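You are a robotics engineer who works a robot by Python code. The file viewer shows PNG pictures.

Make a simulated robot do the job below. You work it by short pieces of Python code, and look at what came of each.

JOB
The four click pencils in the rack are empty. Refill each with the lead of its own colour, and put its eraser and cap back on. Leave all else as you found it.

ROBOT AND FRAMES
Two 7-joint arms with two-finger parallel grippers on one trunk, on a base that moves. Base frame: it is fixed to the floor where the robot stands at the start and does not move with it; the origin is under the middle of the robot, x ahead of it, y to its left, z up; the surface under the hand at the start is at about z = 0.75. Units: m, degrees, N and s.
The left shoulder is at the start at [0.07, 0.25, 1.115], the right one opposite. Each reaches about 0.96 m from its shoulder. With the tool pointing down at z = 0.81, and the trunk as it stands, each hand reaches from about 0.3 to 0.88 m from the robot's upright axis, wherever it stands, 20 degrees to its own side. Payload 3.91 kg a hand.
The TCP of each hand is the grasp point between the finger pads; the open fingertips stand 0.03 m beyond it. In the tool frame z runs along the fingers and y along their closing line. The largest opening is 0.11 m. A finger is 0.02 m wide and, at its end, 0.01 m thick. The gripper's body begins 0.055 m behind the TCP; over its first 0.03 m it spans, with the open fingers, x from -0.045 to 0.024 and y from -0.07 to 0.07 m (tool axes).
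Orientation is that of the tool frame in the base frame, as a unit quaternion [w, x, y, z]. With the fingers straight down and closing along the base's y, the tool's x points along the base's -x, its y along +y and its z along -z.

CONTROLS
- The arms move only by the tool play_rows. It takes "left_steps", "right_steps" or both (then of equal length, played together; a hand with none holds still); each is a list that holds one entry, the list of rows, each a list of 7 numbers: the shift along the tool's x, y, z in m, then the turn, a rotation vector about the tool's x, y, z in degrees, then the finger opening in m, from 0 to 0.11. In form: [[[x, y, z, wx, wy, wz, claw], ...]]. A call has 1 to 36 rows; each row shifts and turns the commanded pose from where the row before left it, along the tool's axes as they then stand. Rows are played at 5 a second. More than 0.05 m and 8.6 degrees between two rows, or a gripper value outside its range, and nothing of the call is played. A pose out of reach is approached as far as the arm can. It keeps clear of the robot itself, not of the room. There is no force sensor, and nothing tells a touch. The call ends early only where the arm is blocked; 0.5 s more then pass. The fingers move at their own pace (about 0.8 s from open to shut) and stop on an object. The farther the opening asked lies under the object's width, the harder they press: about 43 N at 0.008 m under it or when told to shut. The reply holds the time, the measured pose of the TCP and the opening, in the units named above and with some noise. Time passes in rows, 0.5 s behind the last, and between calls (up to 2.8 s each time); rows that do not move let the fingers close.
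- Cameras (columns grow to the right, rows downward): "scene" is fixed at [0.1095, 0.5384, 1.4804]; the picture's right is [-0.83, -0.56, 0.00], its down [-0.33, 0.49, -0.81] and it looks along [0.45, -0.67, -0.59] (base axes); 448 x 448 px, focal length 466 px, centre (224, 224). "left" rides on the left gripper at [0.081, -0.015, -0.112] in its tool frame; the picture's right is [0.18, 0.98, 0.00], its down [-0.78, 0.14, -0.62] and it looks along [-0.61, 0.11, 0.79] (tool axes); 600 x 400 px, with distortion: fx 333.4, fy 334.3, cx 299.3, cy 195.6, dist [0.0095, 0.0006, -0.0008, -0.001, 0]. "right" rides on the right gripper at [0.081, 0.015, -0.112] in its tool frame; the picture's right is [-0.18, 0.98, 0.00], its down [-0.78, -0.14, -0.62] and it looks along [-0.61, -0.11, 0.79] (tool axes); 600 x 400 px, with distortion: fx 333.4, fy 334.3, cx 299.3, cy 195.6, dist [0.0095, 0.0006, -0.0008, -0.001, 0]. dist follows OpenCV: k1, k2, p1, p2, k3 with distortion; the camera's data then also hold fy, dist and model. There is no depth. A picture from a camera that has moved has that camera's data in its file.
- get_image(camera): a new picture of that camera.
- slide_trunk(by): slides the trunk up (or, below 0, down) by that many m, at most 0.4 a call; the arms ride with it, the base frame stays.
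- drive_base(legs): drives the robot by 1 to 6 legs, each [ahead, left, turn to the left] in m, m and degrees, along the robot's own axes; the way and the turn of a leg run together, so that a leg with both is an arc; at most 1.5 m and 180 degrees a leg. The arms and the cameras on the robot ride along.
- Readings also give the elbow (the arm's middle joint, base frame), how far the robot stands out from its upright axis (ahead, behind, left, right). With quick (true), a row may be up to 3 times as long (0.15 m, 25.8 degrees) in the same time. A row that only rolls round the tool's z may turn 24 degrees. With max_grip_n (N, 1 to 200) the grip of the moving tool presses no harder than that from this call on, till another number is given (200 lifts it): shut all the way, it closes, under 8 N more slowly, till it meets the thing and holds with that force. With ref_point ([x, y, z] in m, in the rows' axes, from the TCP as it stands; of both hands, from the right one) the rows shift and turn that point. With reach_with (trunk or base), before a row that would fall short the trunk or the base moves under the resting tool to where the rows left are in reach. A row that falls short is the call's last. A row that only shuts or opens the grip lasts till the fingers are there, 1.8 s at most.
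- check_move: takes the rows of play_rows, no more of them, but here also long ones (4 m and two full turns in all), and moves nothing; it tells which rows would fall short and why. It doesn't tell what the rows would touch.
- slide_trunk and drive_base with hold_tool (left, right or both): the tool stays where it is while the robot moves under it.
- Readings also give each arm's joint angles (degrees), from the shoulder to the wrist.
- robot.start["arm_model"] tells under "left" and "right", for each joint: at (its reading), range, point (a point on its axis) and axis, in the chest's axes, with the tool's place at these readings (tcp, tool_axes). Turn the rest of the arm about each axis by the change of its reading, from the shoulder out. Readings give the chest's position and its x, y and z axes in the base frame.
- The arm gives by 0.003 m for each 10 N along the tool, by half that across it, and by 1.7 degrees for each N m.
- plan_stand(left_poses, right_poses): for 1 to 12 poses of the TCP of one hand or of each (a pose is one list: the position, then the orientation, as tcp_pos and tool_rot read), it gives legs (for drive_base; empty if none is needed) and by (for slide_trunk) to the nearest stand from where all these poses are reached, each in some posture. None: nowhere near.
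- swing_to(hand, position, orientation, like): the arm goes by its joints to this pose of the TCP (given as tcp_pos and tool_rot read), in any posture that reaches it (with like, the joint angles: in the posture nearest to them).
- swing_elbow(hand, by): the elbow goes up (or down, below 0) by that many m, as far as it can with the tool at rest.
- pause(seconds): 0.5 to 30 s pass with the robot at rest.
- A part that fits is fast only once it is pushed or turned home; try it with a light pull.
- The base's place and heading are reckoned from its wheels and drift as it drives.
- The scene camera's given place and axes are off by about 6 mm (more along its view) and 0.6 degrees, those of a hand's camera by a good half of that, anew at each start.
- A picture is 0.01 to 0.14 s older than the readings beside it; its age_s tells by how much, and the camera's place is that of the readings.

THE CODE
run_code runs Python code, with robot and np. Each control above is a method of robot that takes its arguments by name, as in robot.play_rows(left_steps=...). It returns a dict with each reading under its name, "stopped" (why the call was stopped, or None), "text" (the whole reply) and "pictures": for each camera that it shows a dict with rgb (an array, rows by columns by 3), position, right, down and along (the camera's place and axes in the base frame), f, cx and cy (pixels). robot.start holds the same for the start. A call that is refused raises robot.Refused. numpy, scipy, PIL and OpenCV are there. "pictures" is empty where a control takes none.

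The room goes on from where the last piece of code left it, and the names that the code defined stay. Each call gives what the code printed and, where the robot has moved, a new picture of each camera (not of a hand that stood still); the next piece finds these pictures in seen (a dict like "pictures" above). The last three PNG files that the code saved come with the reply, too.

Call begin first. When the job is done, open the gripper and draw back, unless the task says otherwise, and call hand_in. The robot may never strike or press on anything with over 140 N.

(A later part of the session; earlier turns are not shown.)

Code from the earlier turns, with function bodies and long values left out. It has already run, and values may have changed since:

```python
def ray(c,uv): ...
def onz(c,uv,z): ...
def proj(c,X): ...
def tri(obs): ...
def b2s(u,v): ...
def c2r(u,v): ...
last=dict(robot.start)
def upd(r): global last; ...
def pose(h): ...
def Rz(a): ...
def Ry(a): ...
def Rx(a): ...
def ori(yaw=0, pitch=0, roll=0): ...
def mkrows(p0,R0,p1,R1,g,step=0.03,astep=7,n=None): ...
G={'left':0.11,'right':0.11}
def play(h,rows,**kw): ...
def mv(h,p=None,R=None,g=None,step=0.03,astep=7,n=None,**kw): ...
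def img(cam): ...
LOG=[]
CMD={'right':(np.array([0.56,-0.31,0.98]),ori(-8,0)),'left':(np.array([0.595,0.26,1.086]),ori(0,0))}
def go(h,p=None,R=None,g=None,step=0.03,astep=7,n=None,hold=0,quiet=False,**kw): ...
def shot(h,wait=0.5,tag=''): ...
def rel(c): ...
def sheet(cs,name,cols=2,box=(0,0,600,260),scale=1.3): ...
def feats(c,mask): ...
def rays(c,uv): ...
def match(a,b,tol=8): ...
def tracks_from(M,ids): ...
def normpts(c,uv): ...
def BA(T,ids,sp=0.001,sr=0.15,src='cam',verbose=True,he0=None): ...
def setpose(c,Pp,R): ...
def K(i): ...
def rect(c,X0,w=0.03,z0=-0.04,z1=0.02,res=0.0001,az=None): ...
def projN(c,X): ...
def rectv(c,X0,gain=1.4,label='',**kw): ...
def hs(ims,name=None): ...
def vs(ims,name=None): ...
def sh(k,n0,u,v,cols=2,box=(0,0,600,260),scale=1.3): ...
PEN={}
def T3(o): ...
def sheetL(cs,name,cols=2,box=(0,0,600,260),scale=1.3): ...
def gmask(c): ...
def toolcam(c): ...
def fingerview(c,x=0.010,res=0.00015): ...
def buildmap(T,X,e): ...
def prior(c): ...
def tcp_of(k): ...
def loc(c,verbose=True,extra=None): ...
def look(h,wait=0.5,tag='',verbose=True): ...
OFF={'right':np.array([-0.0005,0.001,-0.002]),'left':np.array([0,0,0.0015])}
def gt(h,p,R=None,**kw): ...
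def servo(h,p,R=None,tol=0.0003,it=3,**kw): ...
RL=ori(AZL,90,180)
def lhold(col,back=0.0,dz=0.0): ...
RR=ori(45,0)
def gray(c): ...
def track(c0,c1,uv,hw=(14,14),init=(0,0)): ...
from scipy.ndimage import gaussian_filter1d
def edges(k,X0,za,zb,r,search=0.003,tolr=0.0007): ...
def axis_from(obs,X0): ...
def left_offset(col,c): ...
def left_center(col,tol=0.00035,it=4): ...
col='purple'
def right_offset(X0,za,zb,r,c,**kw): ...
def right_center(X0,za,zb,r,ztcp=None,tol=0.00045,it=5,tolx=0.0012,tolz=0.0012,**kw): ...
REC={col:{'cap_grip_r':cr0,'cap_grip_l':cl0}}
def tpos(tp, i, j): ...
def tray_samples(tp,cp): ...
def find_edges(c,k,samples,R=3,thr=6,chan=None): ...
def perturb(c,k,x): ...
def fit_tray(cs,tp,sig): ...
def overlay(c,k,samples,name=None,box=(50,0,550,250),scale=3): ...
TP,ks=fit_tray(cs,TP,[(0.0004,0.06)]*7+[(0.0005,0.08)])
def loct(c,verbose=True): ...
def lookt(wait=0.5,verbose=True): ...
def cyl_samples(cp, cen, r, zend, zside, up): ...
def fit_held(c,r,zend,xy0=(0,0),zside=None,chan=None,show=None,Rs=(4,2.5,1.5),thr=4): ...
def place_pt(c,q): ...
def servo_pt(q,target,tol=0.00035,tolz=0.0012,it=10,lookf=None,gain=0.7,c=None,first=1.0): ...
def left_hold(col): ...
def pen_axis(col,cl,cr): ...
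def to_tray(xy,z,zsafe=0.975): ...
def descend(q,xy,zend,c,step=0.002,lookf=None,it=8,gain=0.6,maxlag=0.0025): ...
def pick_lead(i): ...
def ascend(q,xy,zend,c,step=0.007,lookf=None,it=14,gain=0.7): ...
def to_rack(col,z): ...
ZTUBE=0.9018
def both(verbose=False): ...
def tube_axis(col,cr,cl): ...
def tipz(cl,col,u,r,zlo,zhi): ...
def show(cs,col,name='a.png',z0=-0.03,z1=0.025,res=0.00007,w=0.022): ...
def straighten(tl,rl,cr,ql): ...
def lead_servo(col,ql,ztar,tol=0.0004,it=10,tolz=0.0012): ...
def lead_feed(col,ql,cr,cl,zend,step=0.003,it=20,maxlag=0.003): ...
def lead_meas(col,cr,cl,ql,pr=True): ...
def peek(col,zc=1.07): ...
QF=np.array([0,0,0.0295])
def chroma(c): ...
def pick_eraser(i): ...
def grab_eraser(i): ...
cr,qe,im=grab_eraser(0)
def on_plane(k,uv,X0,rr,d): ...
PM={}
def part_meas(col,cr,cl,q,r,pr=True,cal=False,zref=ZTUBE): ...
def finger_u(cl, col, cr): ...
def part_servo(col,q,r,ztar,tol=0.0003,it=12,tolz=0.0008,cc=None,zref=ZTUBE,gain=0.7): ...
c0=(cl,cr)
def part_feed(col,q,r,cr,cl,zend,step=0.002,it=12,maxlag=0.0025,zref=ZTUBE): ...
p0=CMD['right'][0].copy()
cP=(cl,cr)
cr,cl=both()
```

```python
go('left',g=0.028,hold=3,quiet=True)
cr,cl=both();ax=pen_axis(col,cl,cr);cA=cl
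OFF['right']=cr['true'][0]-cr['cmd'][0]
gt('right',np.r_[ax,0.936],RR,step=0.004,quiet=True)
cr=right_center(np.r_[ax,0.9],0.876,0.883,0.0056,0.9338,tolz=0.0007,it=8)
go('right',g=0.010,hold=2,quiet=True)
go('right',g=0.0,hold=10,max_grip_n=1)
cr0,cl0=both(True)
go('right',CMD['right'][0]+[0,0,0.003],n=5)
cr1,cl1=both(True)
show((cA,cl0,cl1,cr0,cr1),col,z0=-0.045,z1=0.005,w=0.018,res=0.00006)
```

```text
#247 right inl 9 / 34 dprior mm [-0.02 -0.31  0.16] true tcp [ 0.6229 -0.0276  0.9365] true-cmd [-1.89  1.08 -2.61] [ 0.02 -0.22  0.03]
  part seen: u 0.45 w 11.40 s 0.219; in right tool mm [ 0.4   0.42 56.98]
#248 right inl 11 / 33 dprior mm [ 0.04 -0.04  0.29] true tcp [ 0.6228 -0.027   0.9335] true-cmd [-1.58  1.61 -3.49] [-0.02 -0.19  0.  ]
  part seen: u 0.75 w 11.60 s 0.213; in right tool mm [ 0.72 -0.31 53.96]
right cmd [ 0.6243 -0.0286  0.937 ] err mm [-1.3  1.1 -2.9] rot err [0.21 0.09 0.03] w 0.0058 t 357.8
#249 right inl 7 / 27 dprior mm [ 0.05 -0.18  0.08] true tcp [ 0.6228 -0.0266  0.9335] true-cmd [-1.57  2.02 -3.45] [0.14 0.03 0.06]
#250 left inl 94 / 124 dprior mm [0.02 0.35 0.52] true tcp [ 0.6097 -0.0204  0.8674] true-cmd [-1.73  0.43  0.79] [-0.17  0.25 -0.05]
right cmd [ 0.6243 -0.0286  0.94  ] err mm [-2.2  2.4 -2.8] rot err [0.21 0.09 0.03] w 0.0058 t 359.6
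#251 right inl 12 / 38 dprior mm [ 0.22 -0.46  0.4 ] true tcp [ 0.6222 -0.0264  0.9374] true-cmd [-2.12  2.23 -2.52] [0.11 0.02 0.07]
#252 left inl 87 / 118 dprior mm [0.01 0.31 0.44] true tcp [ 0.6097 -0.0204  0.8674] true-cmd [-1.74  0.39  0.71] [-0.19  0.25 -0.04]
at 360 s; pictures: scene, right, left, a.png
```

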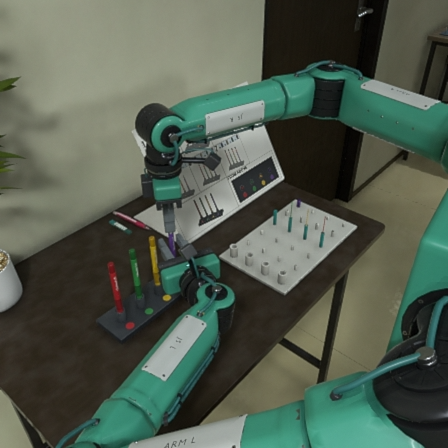

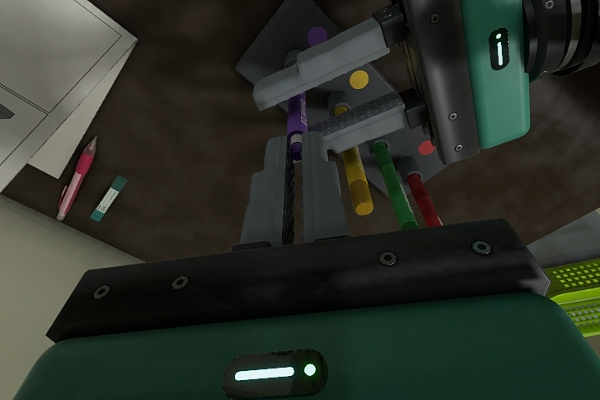

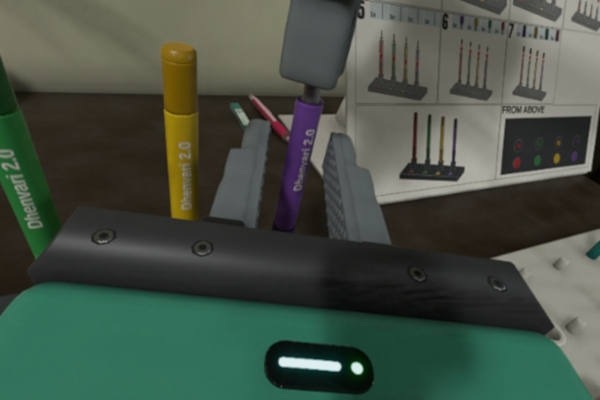

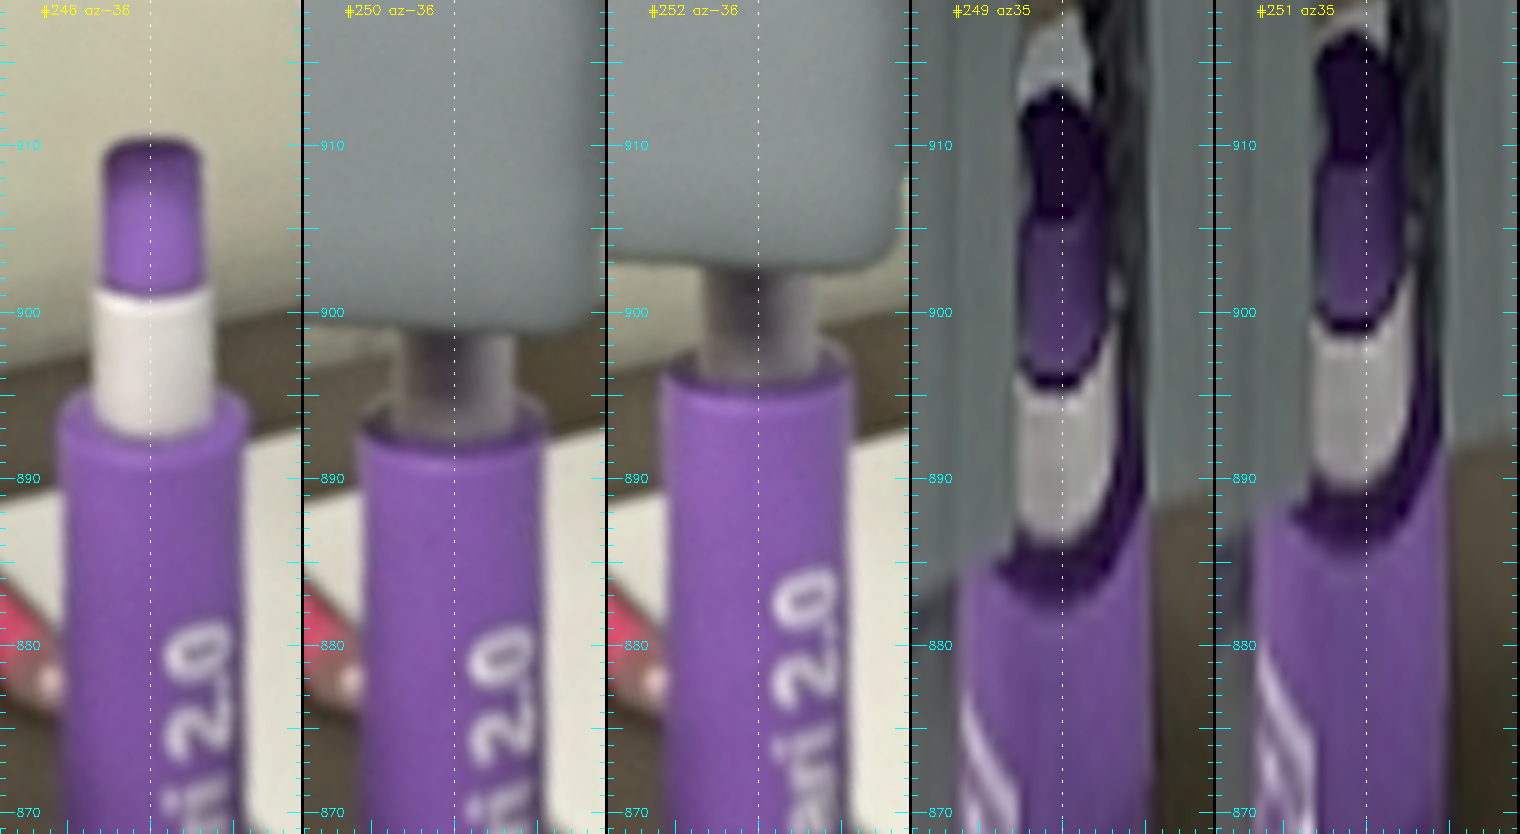

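```python
go('right',CMD['right'][0]-[0,0,0.004],n=5)
go('right',g=0.018,hold=6,quiet=True,max_grip_n=20)
go('right',CMD['right'][0]+[0,0,0.022],quiet=True,step=0.005)
cr,cl=both(True)
show((cA,cl0,cl1,cl),col,z0=-0.115,z1=0.005,w=0.03,res=0.00012)
```

```text
right cmd [ 0.6243 -0.0286  0.936 ] err mm [-1.8  1.6 -2.1] rot err [0.21 0.09 0.03] w 0.0058 t 361.4
#253 right inl 11 / 38 dprior mm [-0.34 -0.7   0.17] true tcp [ 0.6226 -0.026   0.9545] true-cmd [-1.75  2.68 -3.45] [0.11 0.08 0.09]
#254 left inl 86 / 113 dprior mm [-0.02  0.29  0.64] true tcp [ 0.6099 -0.0208  0.8674] true-cmd [-1.57 -0.03  0.72] [-0.18  0.31 -0.02]
at 365 s; pictures: scene, right, a.png
```

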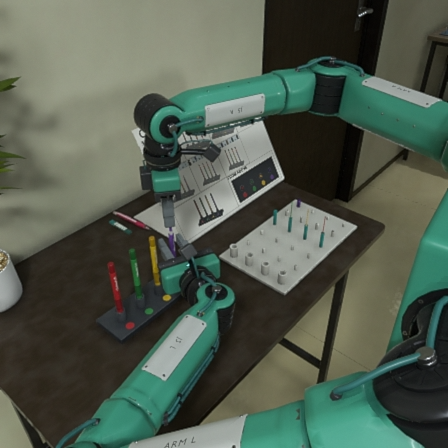

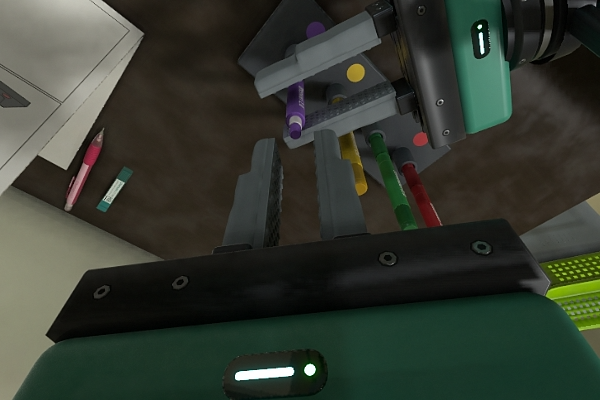

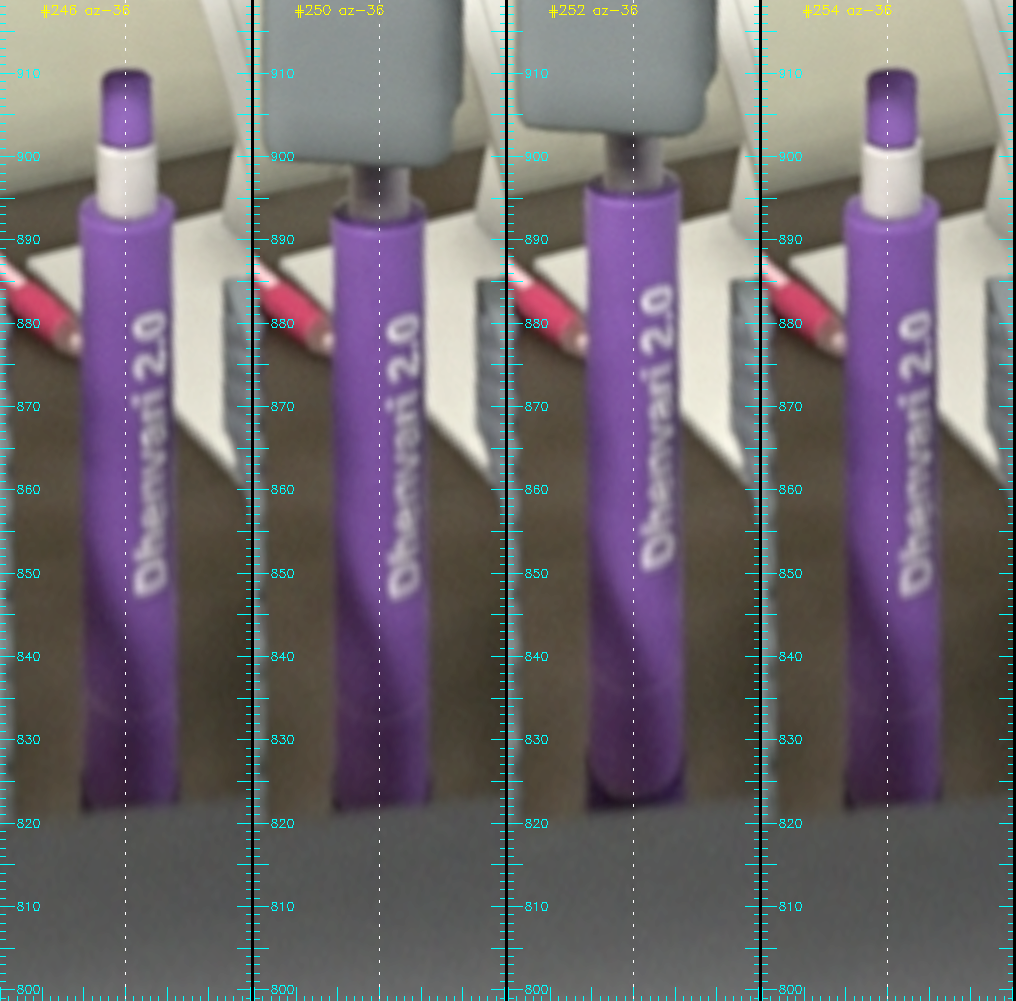

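```python
def fetch_cap(i):
    pg=tpos(TP,i,1);G['right']=0.024
    to_tray(pg,0.778+0.0295+0.015)
    c,ok=servo_pt(QF,np.r_[pg,0.783],tol=0.0012,tolz=0.002,it=3)
    c,ok=servo_pt(QF,np.r_[pg,0.7678],tol=0.0005,tolz=0.0008,it=12,c=c)
    if not ok: return c,None,None
    go('right',g=0.015,hold=2,quiet=True)
    go('right',g=0.0,hold=5,max_grip_n=25,quiet=True)
    c=lookt();print('width',last['right_gripper_width'])
    qc=np.array([0,0,c['true'][0][2]-0.758])
    if not 0.0085<last['right_gripper_width']<0.0105: return c,None,None
    c=ascend(qc,place_pt(c,qc)[:2],0.769,c,step=0.004)
    go('right',CMD['right'][0]+[0,0,0.01],quiet=True)
    c=lookt()
    qc,im=fit_held(c,0.0052,qc[2])
    return c,qc,im
cr,qc,im=fetch_cap(0);print(qc)
if qc is not None:
    to_rack(col,0.9097+qc[2]+0.010)
    left_hold(col)
    cr,cl=both(True)
    part_meas(col,cr,cl,qc,0.0052,cal=True,zref=0.9097)
    hs([im]+[rectv(c['k'],PEN[col],z0=-0.04,z1=0.02,res=0.00007,w=0.026) for c in (cl,cr)],'a.png')
```

```text
#255 err mm [-0.66  1.52 10.33] off [ 0.8  2.2 -3.2]
   #256 err mm [ 1.06 -0.05  1.78] off [ 2.   1.7 -2.4]
   #256 err mm [ 1.06 -0.05 16.98] off [ 2.   1.7 -2.4]
   #257 err mm [-0.22 -0.5   1.44] off [ 1.5  1.2 -2.7]
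   #258 err mm [ 0.32 -0.47 -0.39] off [ 1.9  0.9 -3.5]
   #259 err mm [ 0.36 -0.55  0.47] off [ 2.1  0.5 -2.6]
   #260 err mm [0.26 0.45 0.04] off [ 2.3  1.1 -3.1]
   #261 err mm [-0.28 -0.08  0.81] off [ 2.   0.9 -2.3]
   #262 err mm [ 0.51  0.02 -0.31] off [ 2.5  0.9 -2.9]
   #263 err mm [ 0.54  0.08 -0.26] off [ 2.9  1.  -2.8]
   #264 err mm [-0.44 -0.25 -0.79] off [ 2.3  0.7 -3.3]
   #265 err mm [-0.4  -0.24 -0.77] off [ 2.1  0.5 -3.9]
#266 tray n 78 med 0.29 dprior [ 1.6  -0.62  0.58] true tcp [ 0.5317 -0.4447  0.797 ] true-cmd [ 1.92  0.9  -3.36] [ 0.02 -0.13  0.35]
width 0.0099
   #267 xy err [0.43 0.01] z 0.7621 off [ 2.4  0.9 -3.3]
   #268 xy err [-0.02  0.38] z 0.7663 off [ 2.2  1.3 -3. ]
   #269 xy err [0.43 0.28] z 0.7689 off [ 2.7  1.4 -4.1]
#270 tray n 85 med 0.20 dprior [ 1.57 -0.29 -0.62] true tcp [ 0.5312 -0.4457  0.817 ] true-cmd [ 1.67  0.16 -5.08] [-0.03 -0.09  0.39]
  held at tool mm [-0.23  0.15] n 13 med 0.07
[-0.0002  0.0001  0.039 ]
#271 left inl 76 / 110 dprior mm [-0.38  0.15  0.48] true tcp [ 0.6099 -0.0206  0.8671] true-cmd [-1.58  0.18  0.5 ] [-0.17  0.23  0.01]
  barrel seen: u 0.57 w 11.15; in left tool mm [ 4.88 -0.04 14.2 ]
  left width 0.0099
#272 right inl 10 / 34 dprior mm [-0.03 -0.37  0.28] true tcp [ 0.6225 -0.0279  0.9577] true-cmd [-1.86  0.48 -3.07] [ 0.11 -0.13  0.46]
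#273 left inl 82 / 116 dprior mm [-0.58 -0.05  0.03] true tcp [ 0.6102 -0.0208  0.8673] true-cmd [-1.26  0.01  0.61] [-0.06  0.3  -0.03]
   cal dR 0.15 dL 0.03
   #272 L: pen 0.05 part -0.23 (w 10.2) | R: pen 0.40 (w 11.4) part 0.36 | dxy [0.2 0.2] ztip 0.9186 left 0.9193 fb 9.97 off [-1.9  0.5 -3.1]
at 404 s; pictures: scene, right, left, a.png
```

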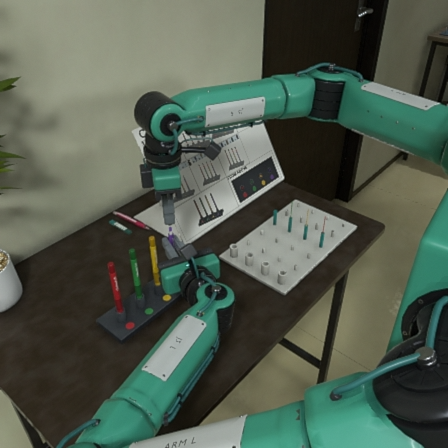

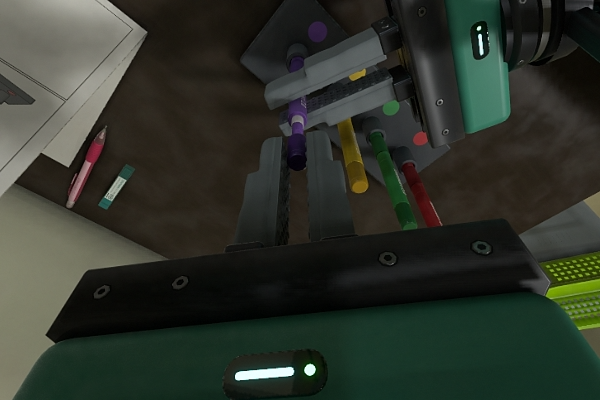

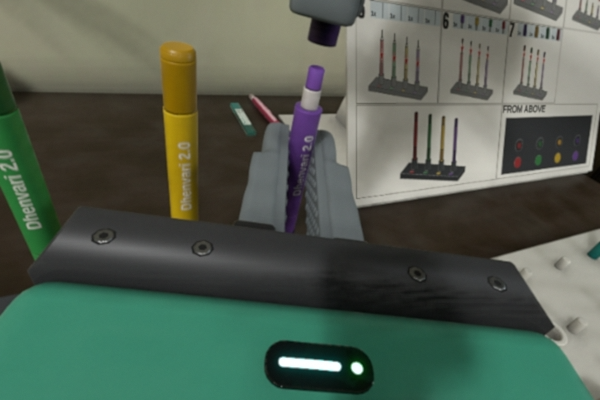

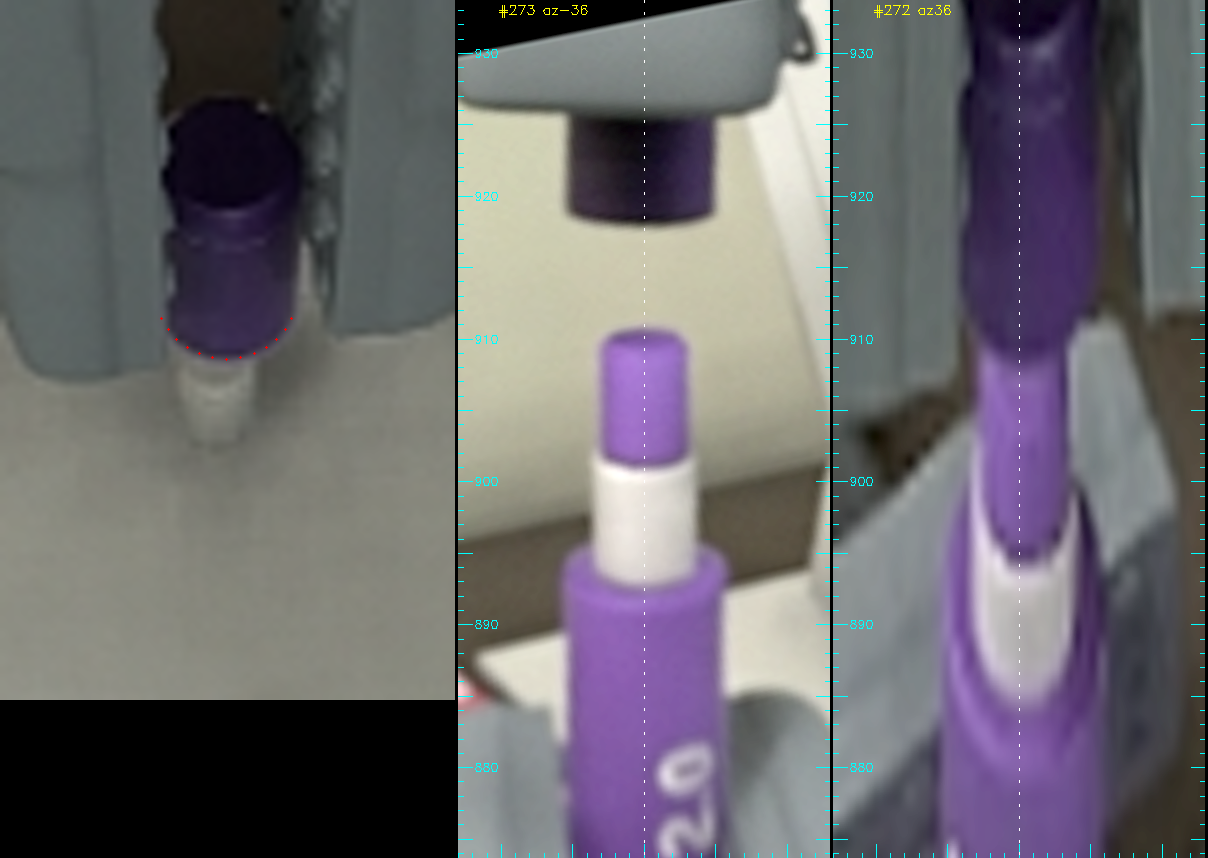

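```python
cr,cl,ok=part_servo(col,qc,0.0052,0.9120,tol=0.00035,tolz=0.001,cc=(cr,cl),zref=0.9005)
if ok: cr,cl,ok=part_feed(col,qc,0.0052,cr,cl,0.9040,step=0.003,zref=0.9005)
if ok: cr,cl,ok=part_servo(col,qc,0.0052,0.9035,tol=0.0003,tolz=0.0008,cc=(cr,cl),zref=0.9005,it=8)
c0=(cl,cr)
if ok: cr,cl,ok=part_feed(col,qc,0.0052,cr,cl,0.8940,step=0.002,zref=0.9005)
print(ok)
show(c0+(cl,cr),col,z0=-0.04,z1=0.015,w=0.026)
```

```text
#272 L: pen 0.05 part -0.23 (w 10.2) | R: pen 0.40 (w 11.4) part 0.36 | dxy [0.2 0.2] ztip 0.9186 left 0.9193 fb 9.97 off [-1.9  0.5 -3.1]
   #274 L: pen -0.00 part 0.55 (w 10.3) | R: pen 0.05 (w 11.5) part -0.81 | dxy [-1.19  0.2 ] ztip 0.9138 left 0.9133 fb 13.70 off [-2.9  1.1 -3. ]
   #276 L: pen -0.08 part -0.80 (w 10.2) | R: pen -0.10 (w 11.4) part -0.36 | dxy [0.4  0.61] ztip 0.9122 left 0.9109 fb 13.70 off [-2.   2.  -3.2]
   #278 L: pen -0.00 part 0.42 (w 10.2) | R: pen 0.50 (w 11.3) part 0.71 | dxy [-0.19 -0.39] ztip 0.9121 left 0.9109 fb 13.62 off [-2.3  0.7 -3.3]
   #280 L: pen -0.00 part 0.37 (w 10.2) | R: pen 0.55 (w 11.3) part 0.68 | dxy [-0.22 -0.31] ztip 0.9122 left 0.9110 fb 13.62 off [-2.3  0.6 -3.2]
   #282 L: pen -0.03 part -0.90 (w 10.2) | R: pen 0.35 (w 11.5) part -0.30 | dxy [0.19 0.94] ztip 0.9122 left 0.9124 fb 13.75 off [-2.   1.9 -3.2]
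   #284 L: pen -0.00 part -0.65 (w 10.2) | R: pen -0.23 (w 11.6) part -0.04 | dxy [0.71 0.28] ztip 0.9125 left 0.9128 fb 13.60 off [-2.1  2.2 -3. ]
   #286 L: pen 0.10 part 0.70 (w 10.3) | R: pen 0.35 (w 11.4) part 0.07 | dxy [-0.75 -0.2 ] ztip 0.9125 left 0.9125 fb 13.65 off [-2.5  1.4 -2.9]
   #288 L: pen -0.00 part -0.25 (w 10.2) | R: pen 0.25 (w 11.5) part 0.37 | dxy [0.31 0.08] ztip 0.9110 left 0.9109 fb 13.60 off [-2.2  1.6 -4.4]
   #290 L: pen -0.00 part -0.15 (w 10.2) | R: pen 0.55 (w 11.7) part 0.96 | dxy [ 0.47 -0.16] ztip 0.9124 left 0.9130 fb 13.55 off [-1.6  1.2 -3.7]
   #292 L: pen -0.00 part 0.80 (w 10.2) | R: pen 0.65 (w 11.5) part 0.95 | dxy [-0.44 -0.68] ztip 0.9125 left 0.9129 fb 13.50 off [-2.1  0.5 -3.7]
   #294 L: pen -0.00 part 0.77 (w 10.2) | R: pen 0.32 (w 11.4) part 0.61 | dxy [-0.43 -0.65] ztip 0.9124 left 0.9128 fb 13.47 off [-2.5  0.4 -3.8]
   #296 L: pen -0.00 part -0.43 (w 10.2) | R: pen 0.22 (w 11.4) part -0.08 | dxy [0.1  0.45] ztip 0.9119 left 0.9128 fb 13.62 off [-2.4  1.1 -4.2]
False
at 415 s; pictures: scene, right, a.png
```

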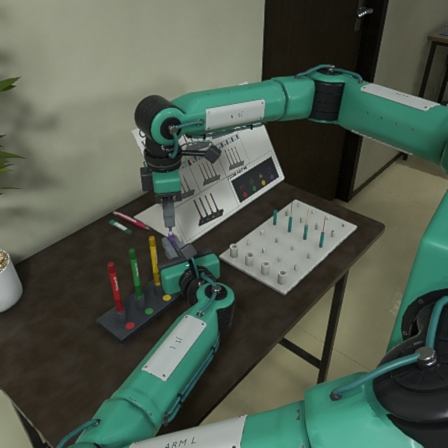

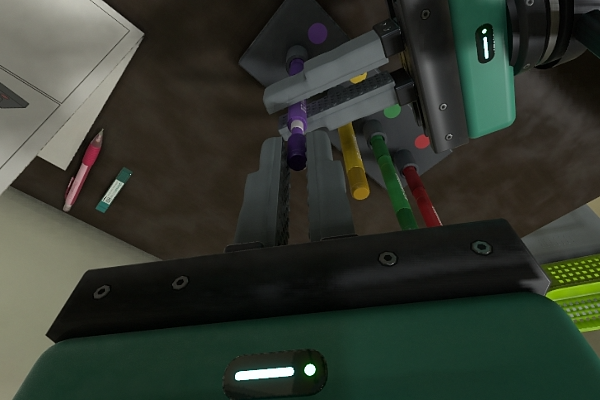

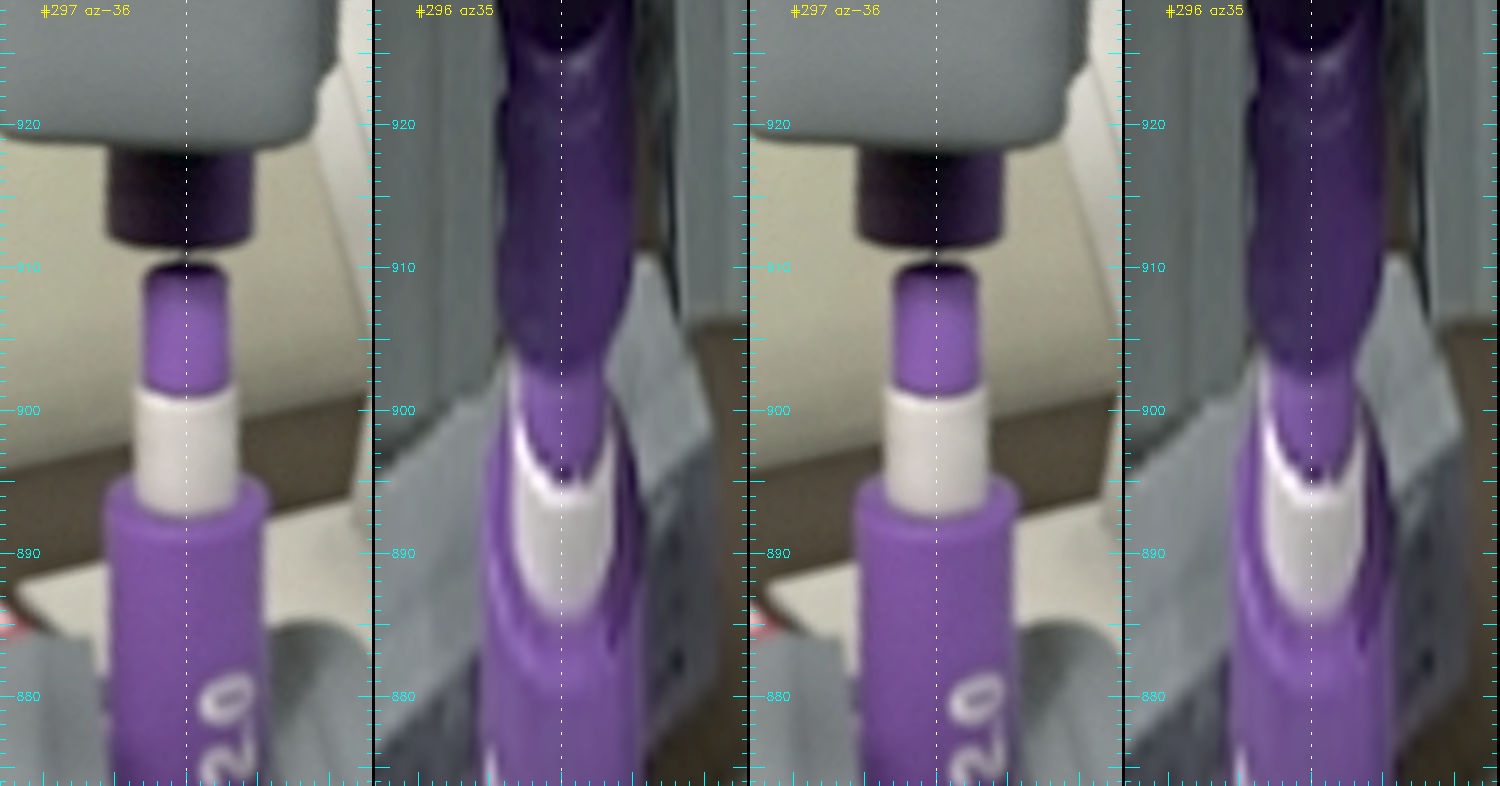

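```python
cr,cl,ok=part_feed(col,qc,0.0052,cr,cl,0.9040,step=0.003,zref=0.9005)
c0=(cl,cr)
if ok: cr,cl,ok=part_feed(col,qc,0.0052,cr,cl,0.8940,step=0.002,zref=0.9005)
print(ok)
show(c0+(cl,cr),col,z0=-0.04,z1=0.015,w=0.026)
```

```text
#298 L: pen 0.02 part 0.95 (w 10.2) | R: pen 0.62 (w 11.6) part 1.15 | dxy [-0.35 -0.9 ] ztip 0.9100 left 0.9101 fb 13.50 off [-2.6 -0.4 -3.1]
   #300 L: pen -0.18 part -0.58 (w 10.2) | R: pen 0.45 (w 11.3) part 0.90 | dxy [ 0.73 -0.04] ztip 0.9065 left 0.9069 fb 13.62 off [-1.7  0.1 -3.7]
   #302 L: pen -0.10 part -0.80 (w 10.2) | R: pen -0.15 (w 11.3) part -0.41 | dxy [0.38 0.59] ztip 0.9050 left 0.9044 fb 13.65 off [-2.   1.2 -2.4]
   #304 L: pen -0.35 part -1.08 (w 10.2) | R: pen -0.18 (w 11.4) part -0.86 | dxy [0.03 0.87] ztip 0.9041 left nan fb 13.77 off [-1.9  2.1 -2. ]
   #306 L: pen -0.18 part -0.83 (w 10.2) | R: pen -0.23 (w 11.4) part -0.86 | dxy [0.02 0.79] ztip 0.9021 left nan fb 13.82 off [-2.3  2.3 -2. ]
   #308 L: pen 0.15 part 0.62 (w 0.0) | R: pen 0.32 (w 11.6) part -0.18 | dxy [-0.83  0.02] ztip 0.8998 left nan fb 13.82 off [-2.8  1.5 -2.3]
   #310 L: pen -0.25 part -0.78 (w 0.0) | R: pen 0.67 (w 11.4) part 0.25 | dxy [0.09 0.59] ztip 0.8965 left nan fb 13.82 off [-1.9  2.  -3.6]
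   #312 L: pen -0.13 part -0.38 (w 0.0) | R: pen 0.40 (w 11.2) part 0.46 | dxy [0.27 0.12] ztip 0.8949 left nan fb 13.82 off [-1.5  2.3 -3.2]
   #314 L: pen 0.02 part -0.23 (w 0.0) | R: pen -0.30 (w 11.6) part -0.53 | dxy [0.02 0.3 ] ztip 0.8942 left nan fb 13.82 off [-2.6  2.7 -2.7]
True
at 427 s; pictures: scene, right, a.png
```

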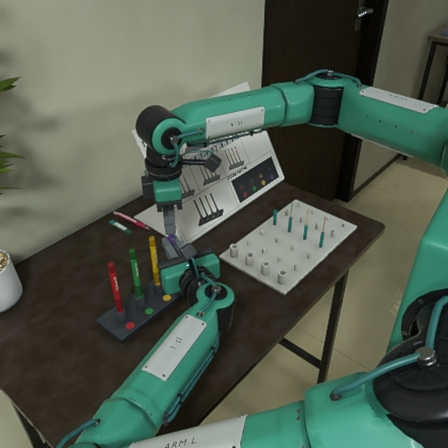

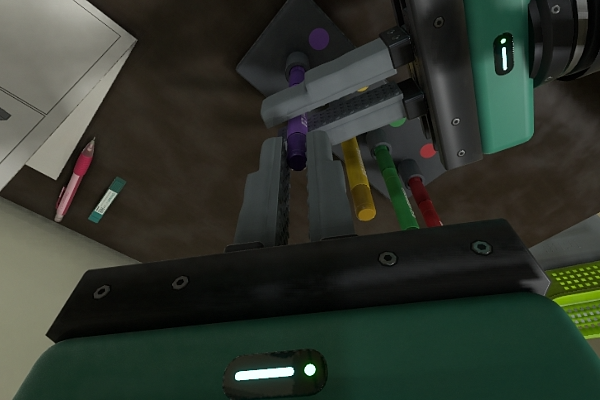

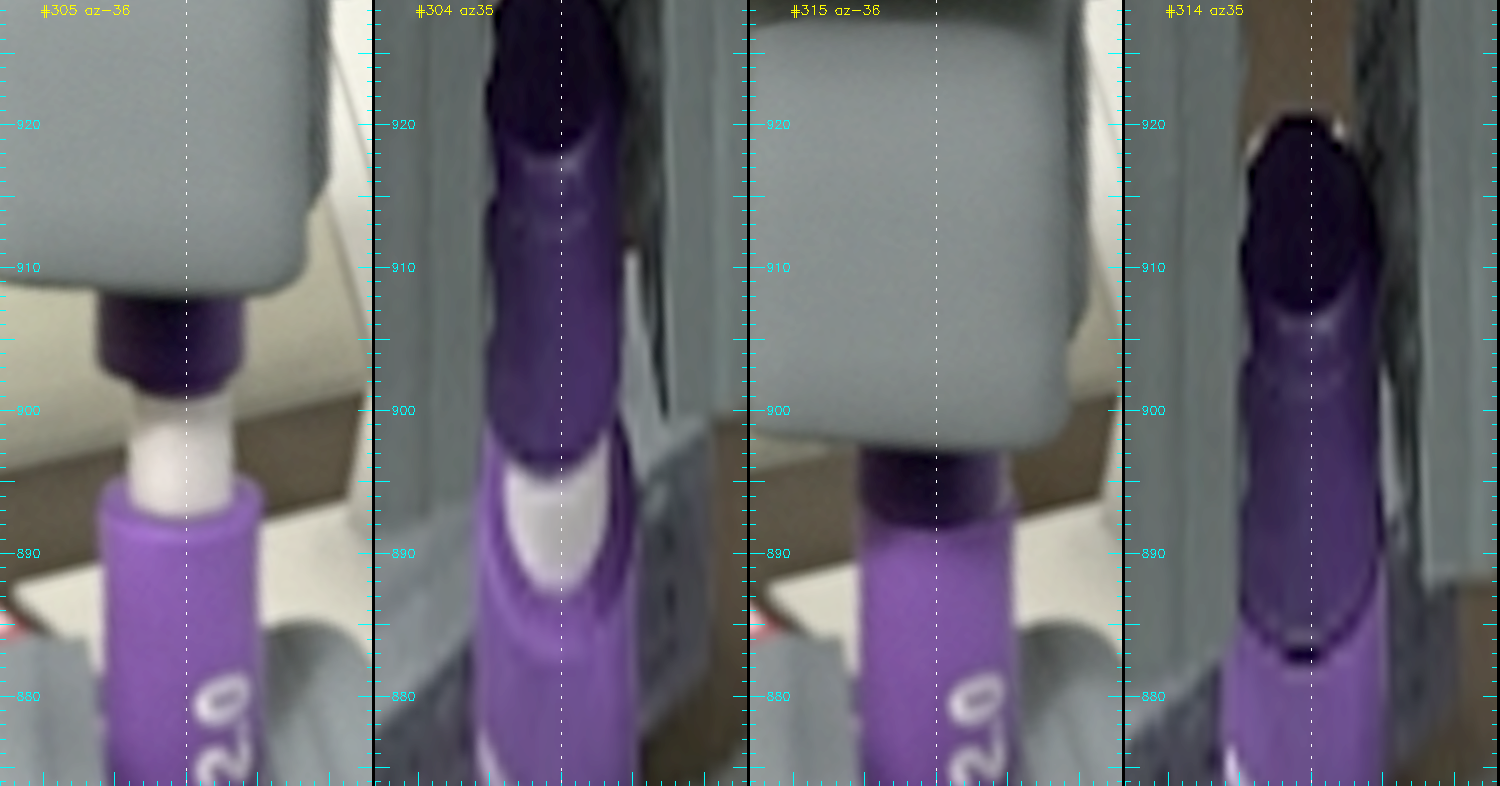

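```python
def press_and_test(col,q,r,zref,gopen,press=(0.002,0.0035,0.0045)):
    p0=CMD['right'][0].copy()
    for dz in press:
        go('right',p0-[0,0,dz],quiet=True,n=2)
        cr,cl=both();part_meas(col,cr,cl,q,r,zref=zref)
    go('right',p0-[0,0,0.0007],quiet=True,n=2)
    go('left',g=0.028,hold=3,quiet=True)
    go('right',g=0.0,hold=3,quiet=True,max_grip_n=2)
    cr0,cl0=both()
    go('right',p0+[0,0,0.003],n=5,quiet=True)
    cr1,cl1=both()
    uv=projN(cl0['k'],np.r_[PEN[col][:2],0.872])[0];s=track(cl0,cl1,uv,(9,22),init=(1,-6))
    uv2=projN(cl0['k'],np.r_[PEN[col][:2],0.875])[0]
    print('   pull test: hand rose %.1f mm, barrel rose %.1f mm'%((cr1['true'][0][2]-cr0['true'][0][2])*1e3,3*np.linalg.norm(s)/np.linalg.norm(uv2-uv)*np.sign(-s[1])),'w',last['right_gripper_width'])
    go('right',p0-[0,0,0.0015],n=5,quiet=True)
    go('right',g=gopen,hold=5,quiet=True,max_grip_n=20)
    go('right',p0+[0,0,0.024],quiet=True,step=0.005)
    cr,cl=both()
    return cl0,cl1,cl,cr
o=press_and_test(col,qc,0.0052,0.9005,0.024)
show((LOG[30],)+o[:3],col,z0=-0.045,z1=0.008,w=0.02,res=0.00006)
```

```text
#316 L: pen -0.08 part -0.43 (w 0.0) | R: pen -0.25 (w 11.6) part -0.55 | dxy [0.05 0.4 ] ztip 0.8939 left nan fb 13.82 off [-2.6  2.8 -1.1]
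   #318 L: pen -0.10 part -0.43 (w 0.0) | R: pen -0.08 (w 11.4) part -0.30 | dxy [0.09 0.34] ztip 0.8934 left nan fb 13.82 off [-2.   2.9 -0. ]
   #320 L: pen 0.45 part 0.57 (w 0.0) | R: pen 0.02 (w 11.4) part 0.21 | dxy [ 0.05 -0.19] ztip 0.8938 left nan fb 13.82 off [-2.   2.2  1.3]
   pull test: hand rose 2.5 mm, barrel rose 4.7 mm w 0.0099
at 441 s; pictures: scene, right, left, a.png
```

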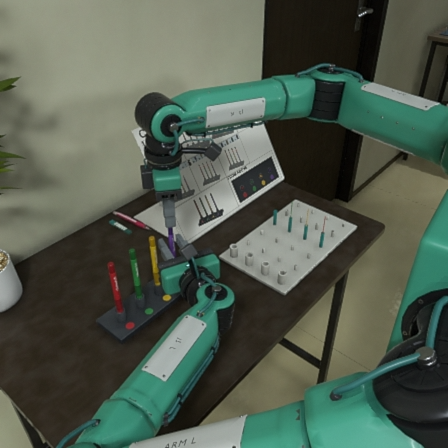

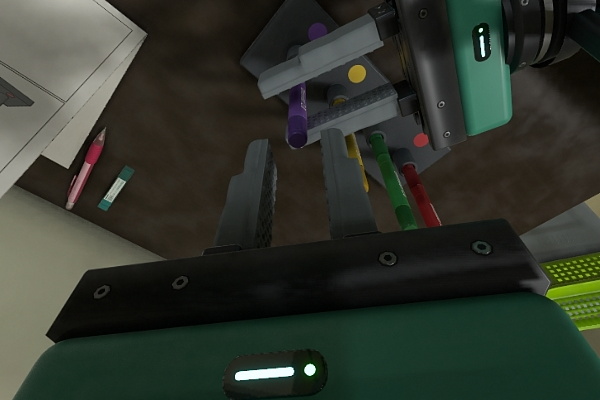

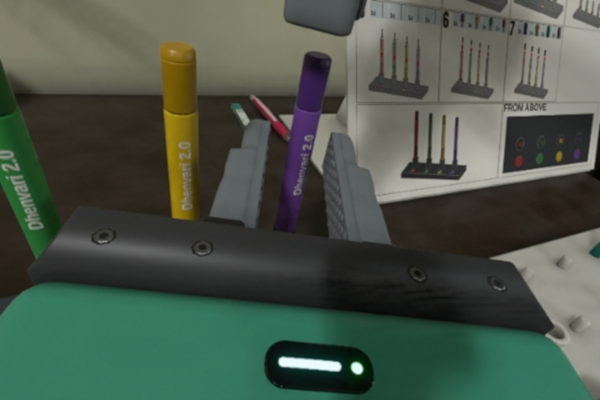

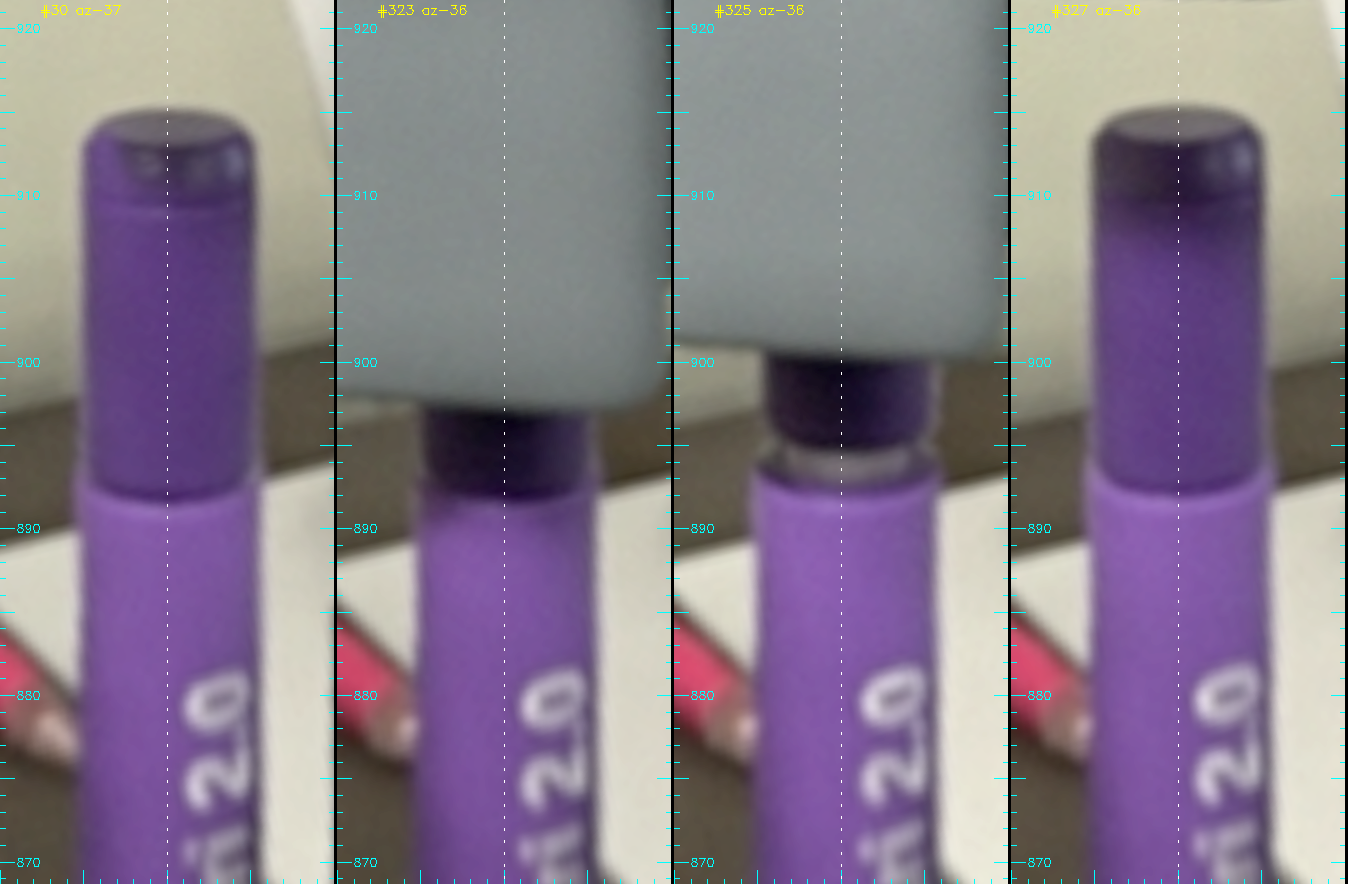

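```python
def left_to(col):
    OFF['left']=np.array([-0.0014,0,0.0008])
    go('left',CMD['left'][0]-RL[:,2]*0.045,g=0.028,quiet=True,step=0.015)
    gt('left',lhold(col,0.045),RL,quiet=True,step=0.02)
    c=look('left');OFF['left']=c['true'][0]-c['cmd'][0]
    gt('left',lhold(col,0.0),RL,quiet=True,step=0.012)
    return left_center(col,tol=0.001,it=3)
def right_over(col,z=0.958):
    p=CMD['right'][0];OFF['right']=np.array([-0.002,0.0015,-0.003])
    go('right',[p[0],p[1],max(p[2],0.975)],quiet=True)
    gt('right',np.r_[PEN[col][:2],0.972],RR,quiet=True)
    gt('right',np.r_[PEN[col][:2],z],RR,quiet=True)
    cr,cl=both(True);OFF['right']=cr['true'][0]-cr['cmd'][0];return cr,cl
col='yellow';REC[col]={}
go('right',CMD['right'][0]+[0,0,0.02],quiet=True)
left_to(col)
G['right']=0.024
cr,cl=right_over(col);REC[col]['start']=cl;print(last['right_joint angles'])
ax=pen_axis(col,cl,cr);print(ax,PEN[col])
gt('right',np.r_[ax,0.936],RR,step=0.006,quiet=True)
cr=right_center(np.r_[ax,0.9],0.897,0.912,0.0052,0.9332,it=8)
show((cl,cr),col,z0=-0.045,z1=0.02,w=0.04,res=0.00008)
```

```text
#328 left inl 96 / 133 dprior mm [-0.01  0.18 -0.17] true tcp [0.5754 0.0545 0.8689] true-cmd [-2.15  2.29  1.71] [ 0.19  0.04 -0.08]
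#329 left inl 79 / 112 dprior mm [ 0.17  0.37 -0.77] true tcp [0.6158 0.0286 0.8701] true-cmd [-1.46  1.14  3.8 ] [ 0.24 -0.02 -0.04]
  barrel seen: u -0.35 w 10.50; in left tool mm [ 1.93 -1.01 13.86]
#330 right inl 7 / 20 dprior mm [-0.09  0.52  0.25] true tcp [0.6261 0.0216 0.9567] true-cmd [-4.    0.89 -4.28] [ 0.12 -0.07  0.31]
#331 left inl 86 / 120 dprior mm [-0.14  0.22 -0.52] true tcp [0.6157 0.0288 0.8701] true-cmd [-1.57  1.34  3.8 ] [ 0.23  0.01 -0.02]
[90.6, 12.1, -85.5, 80.3, -90.5, 94.4, -157.2]
[0.6283 0.022 ] [0.6281 0.0222 0.9139]
#332 right inl 8 / 22 dprior mm [ 0.2  -0.3   0.15] true tcp [0.6299 0.0232 0.9366] true-cmd [-2.39  2.17 -3.72] [ 0.13 -0.08  0.29]
  part seen: u -0.25 w 10.60 s 0.185; in right tool mm [ 2.08  0.47 32.05]
#333 right inl 7 / 29 dprior mm [0.15 0.09 0.11] true tcp [0.6285 0.0218 0.9343] true-cmd [-2.54  1.48 -3.31] [ 0.14 -0.09  0.39]
  part seen: u -0.03 w 10.55 s 0.233; in right tool mm [ 0.07  0.29 29.78]
at 451 s; pictures: scene, right, left, a.png
```

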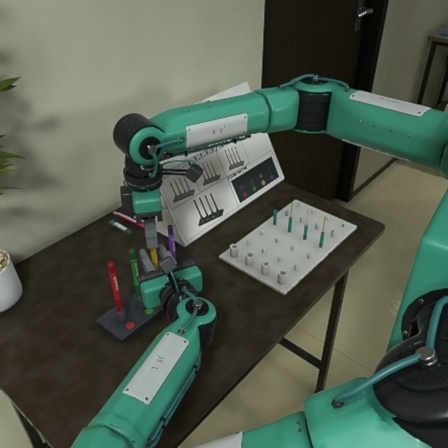

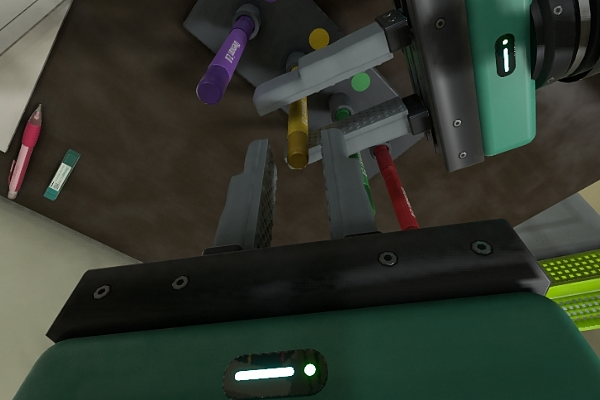

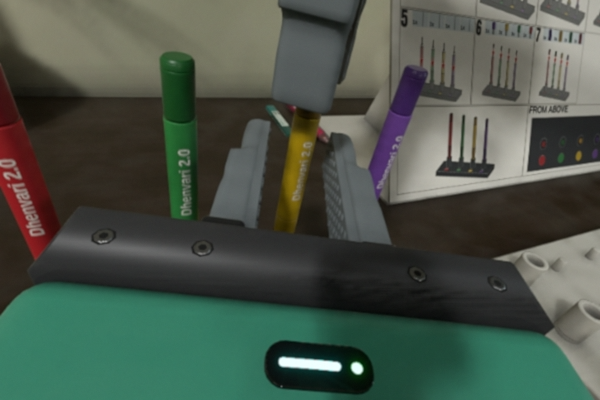

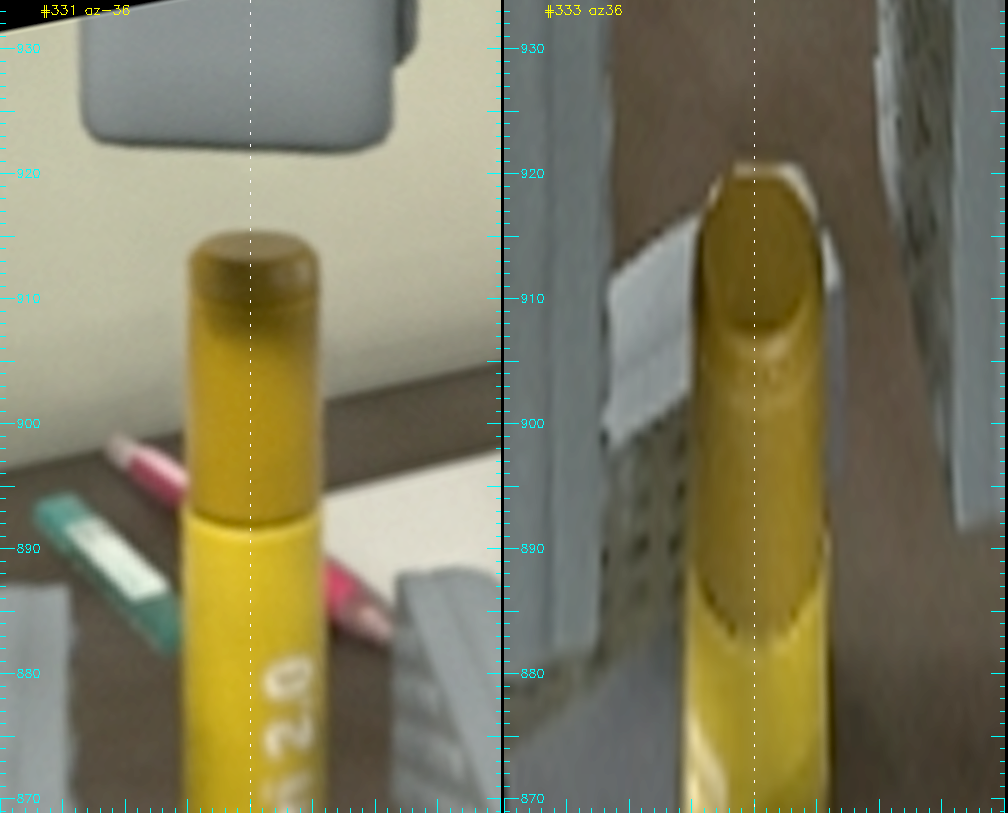

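```python
go('right',g=0.015,hold=2,quiet=True)
go('right',g=0.0,hold=10,max_grip_n=2)
cr0,cl0=both(True);p0=CMD['right'][0].copy()
go('right',p0+[0,0,0.0035],n=5,quiet=True)
cr1,cl1=both(True)
show((cl,cl0,cl1),col,z0=-0.045,z1=0.008,w=0.02,res=0.00006)
```

```text
right cmd [0.6311 0.0203 0.9376] err mm [-2.6  1.5 -3.9] rot err [0.06 0.15 0.43] w 0.0099 t 454.6
#334 right inl 4 / 18 dprior mm [ 0.28 -0.24  0.17] true tcp [0.6288 0.0224 0.9336] true-cmd [-2.29  2.13 -3.95] [-0.03  0.15  0.41]
#335 left inl 79 / 111 dprior mm [-0.15  0.16 -0.47] true tcp [0.6157 0.0287 0.8701] true-cmd [-1.58  1.28  3.85] [ 0.23  0.01 -0.01]
#336 right inl 3 / 23 dprior mm [ 0.17 -0.51  0.21] true tcp [0.6286 0.0221 0.9365] true-cmd [-2.42  1.83 -4.58] [-0.03  0.09  0.38]
#337 left inl 74 / 103 dprior mm [-0.07  0.19 -0.55] true tcp [0.6158 0.0287 0.8701] true-cmd [-1.5   1.31  3.77] [ 0.22 -0.   -0.03]
at 457 s; pictures: scene, right, a.png
```

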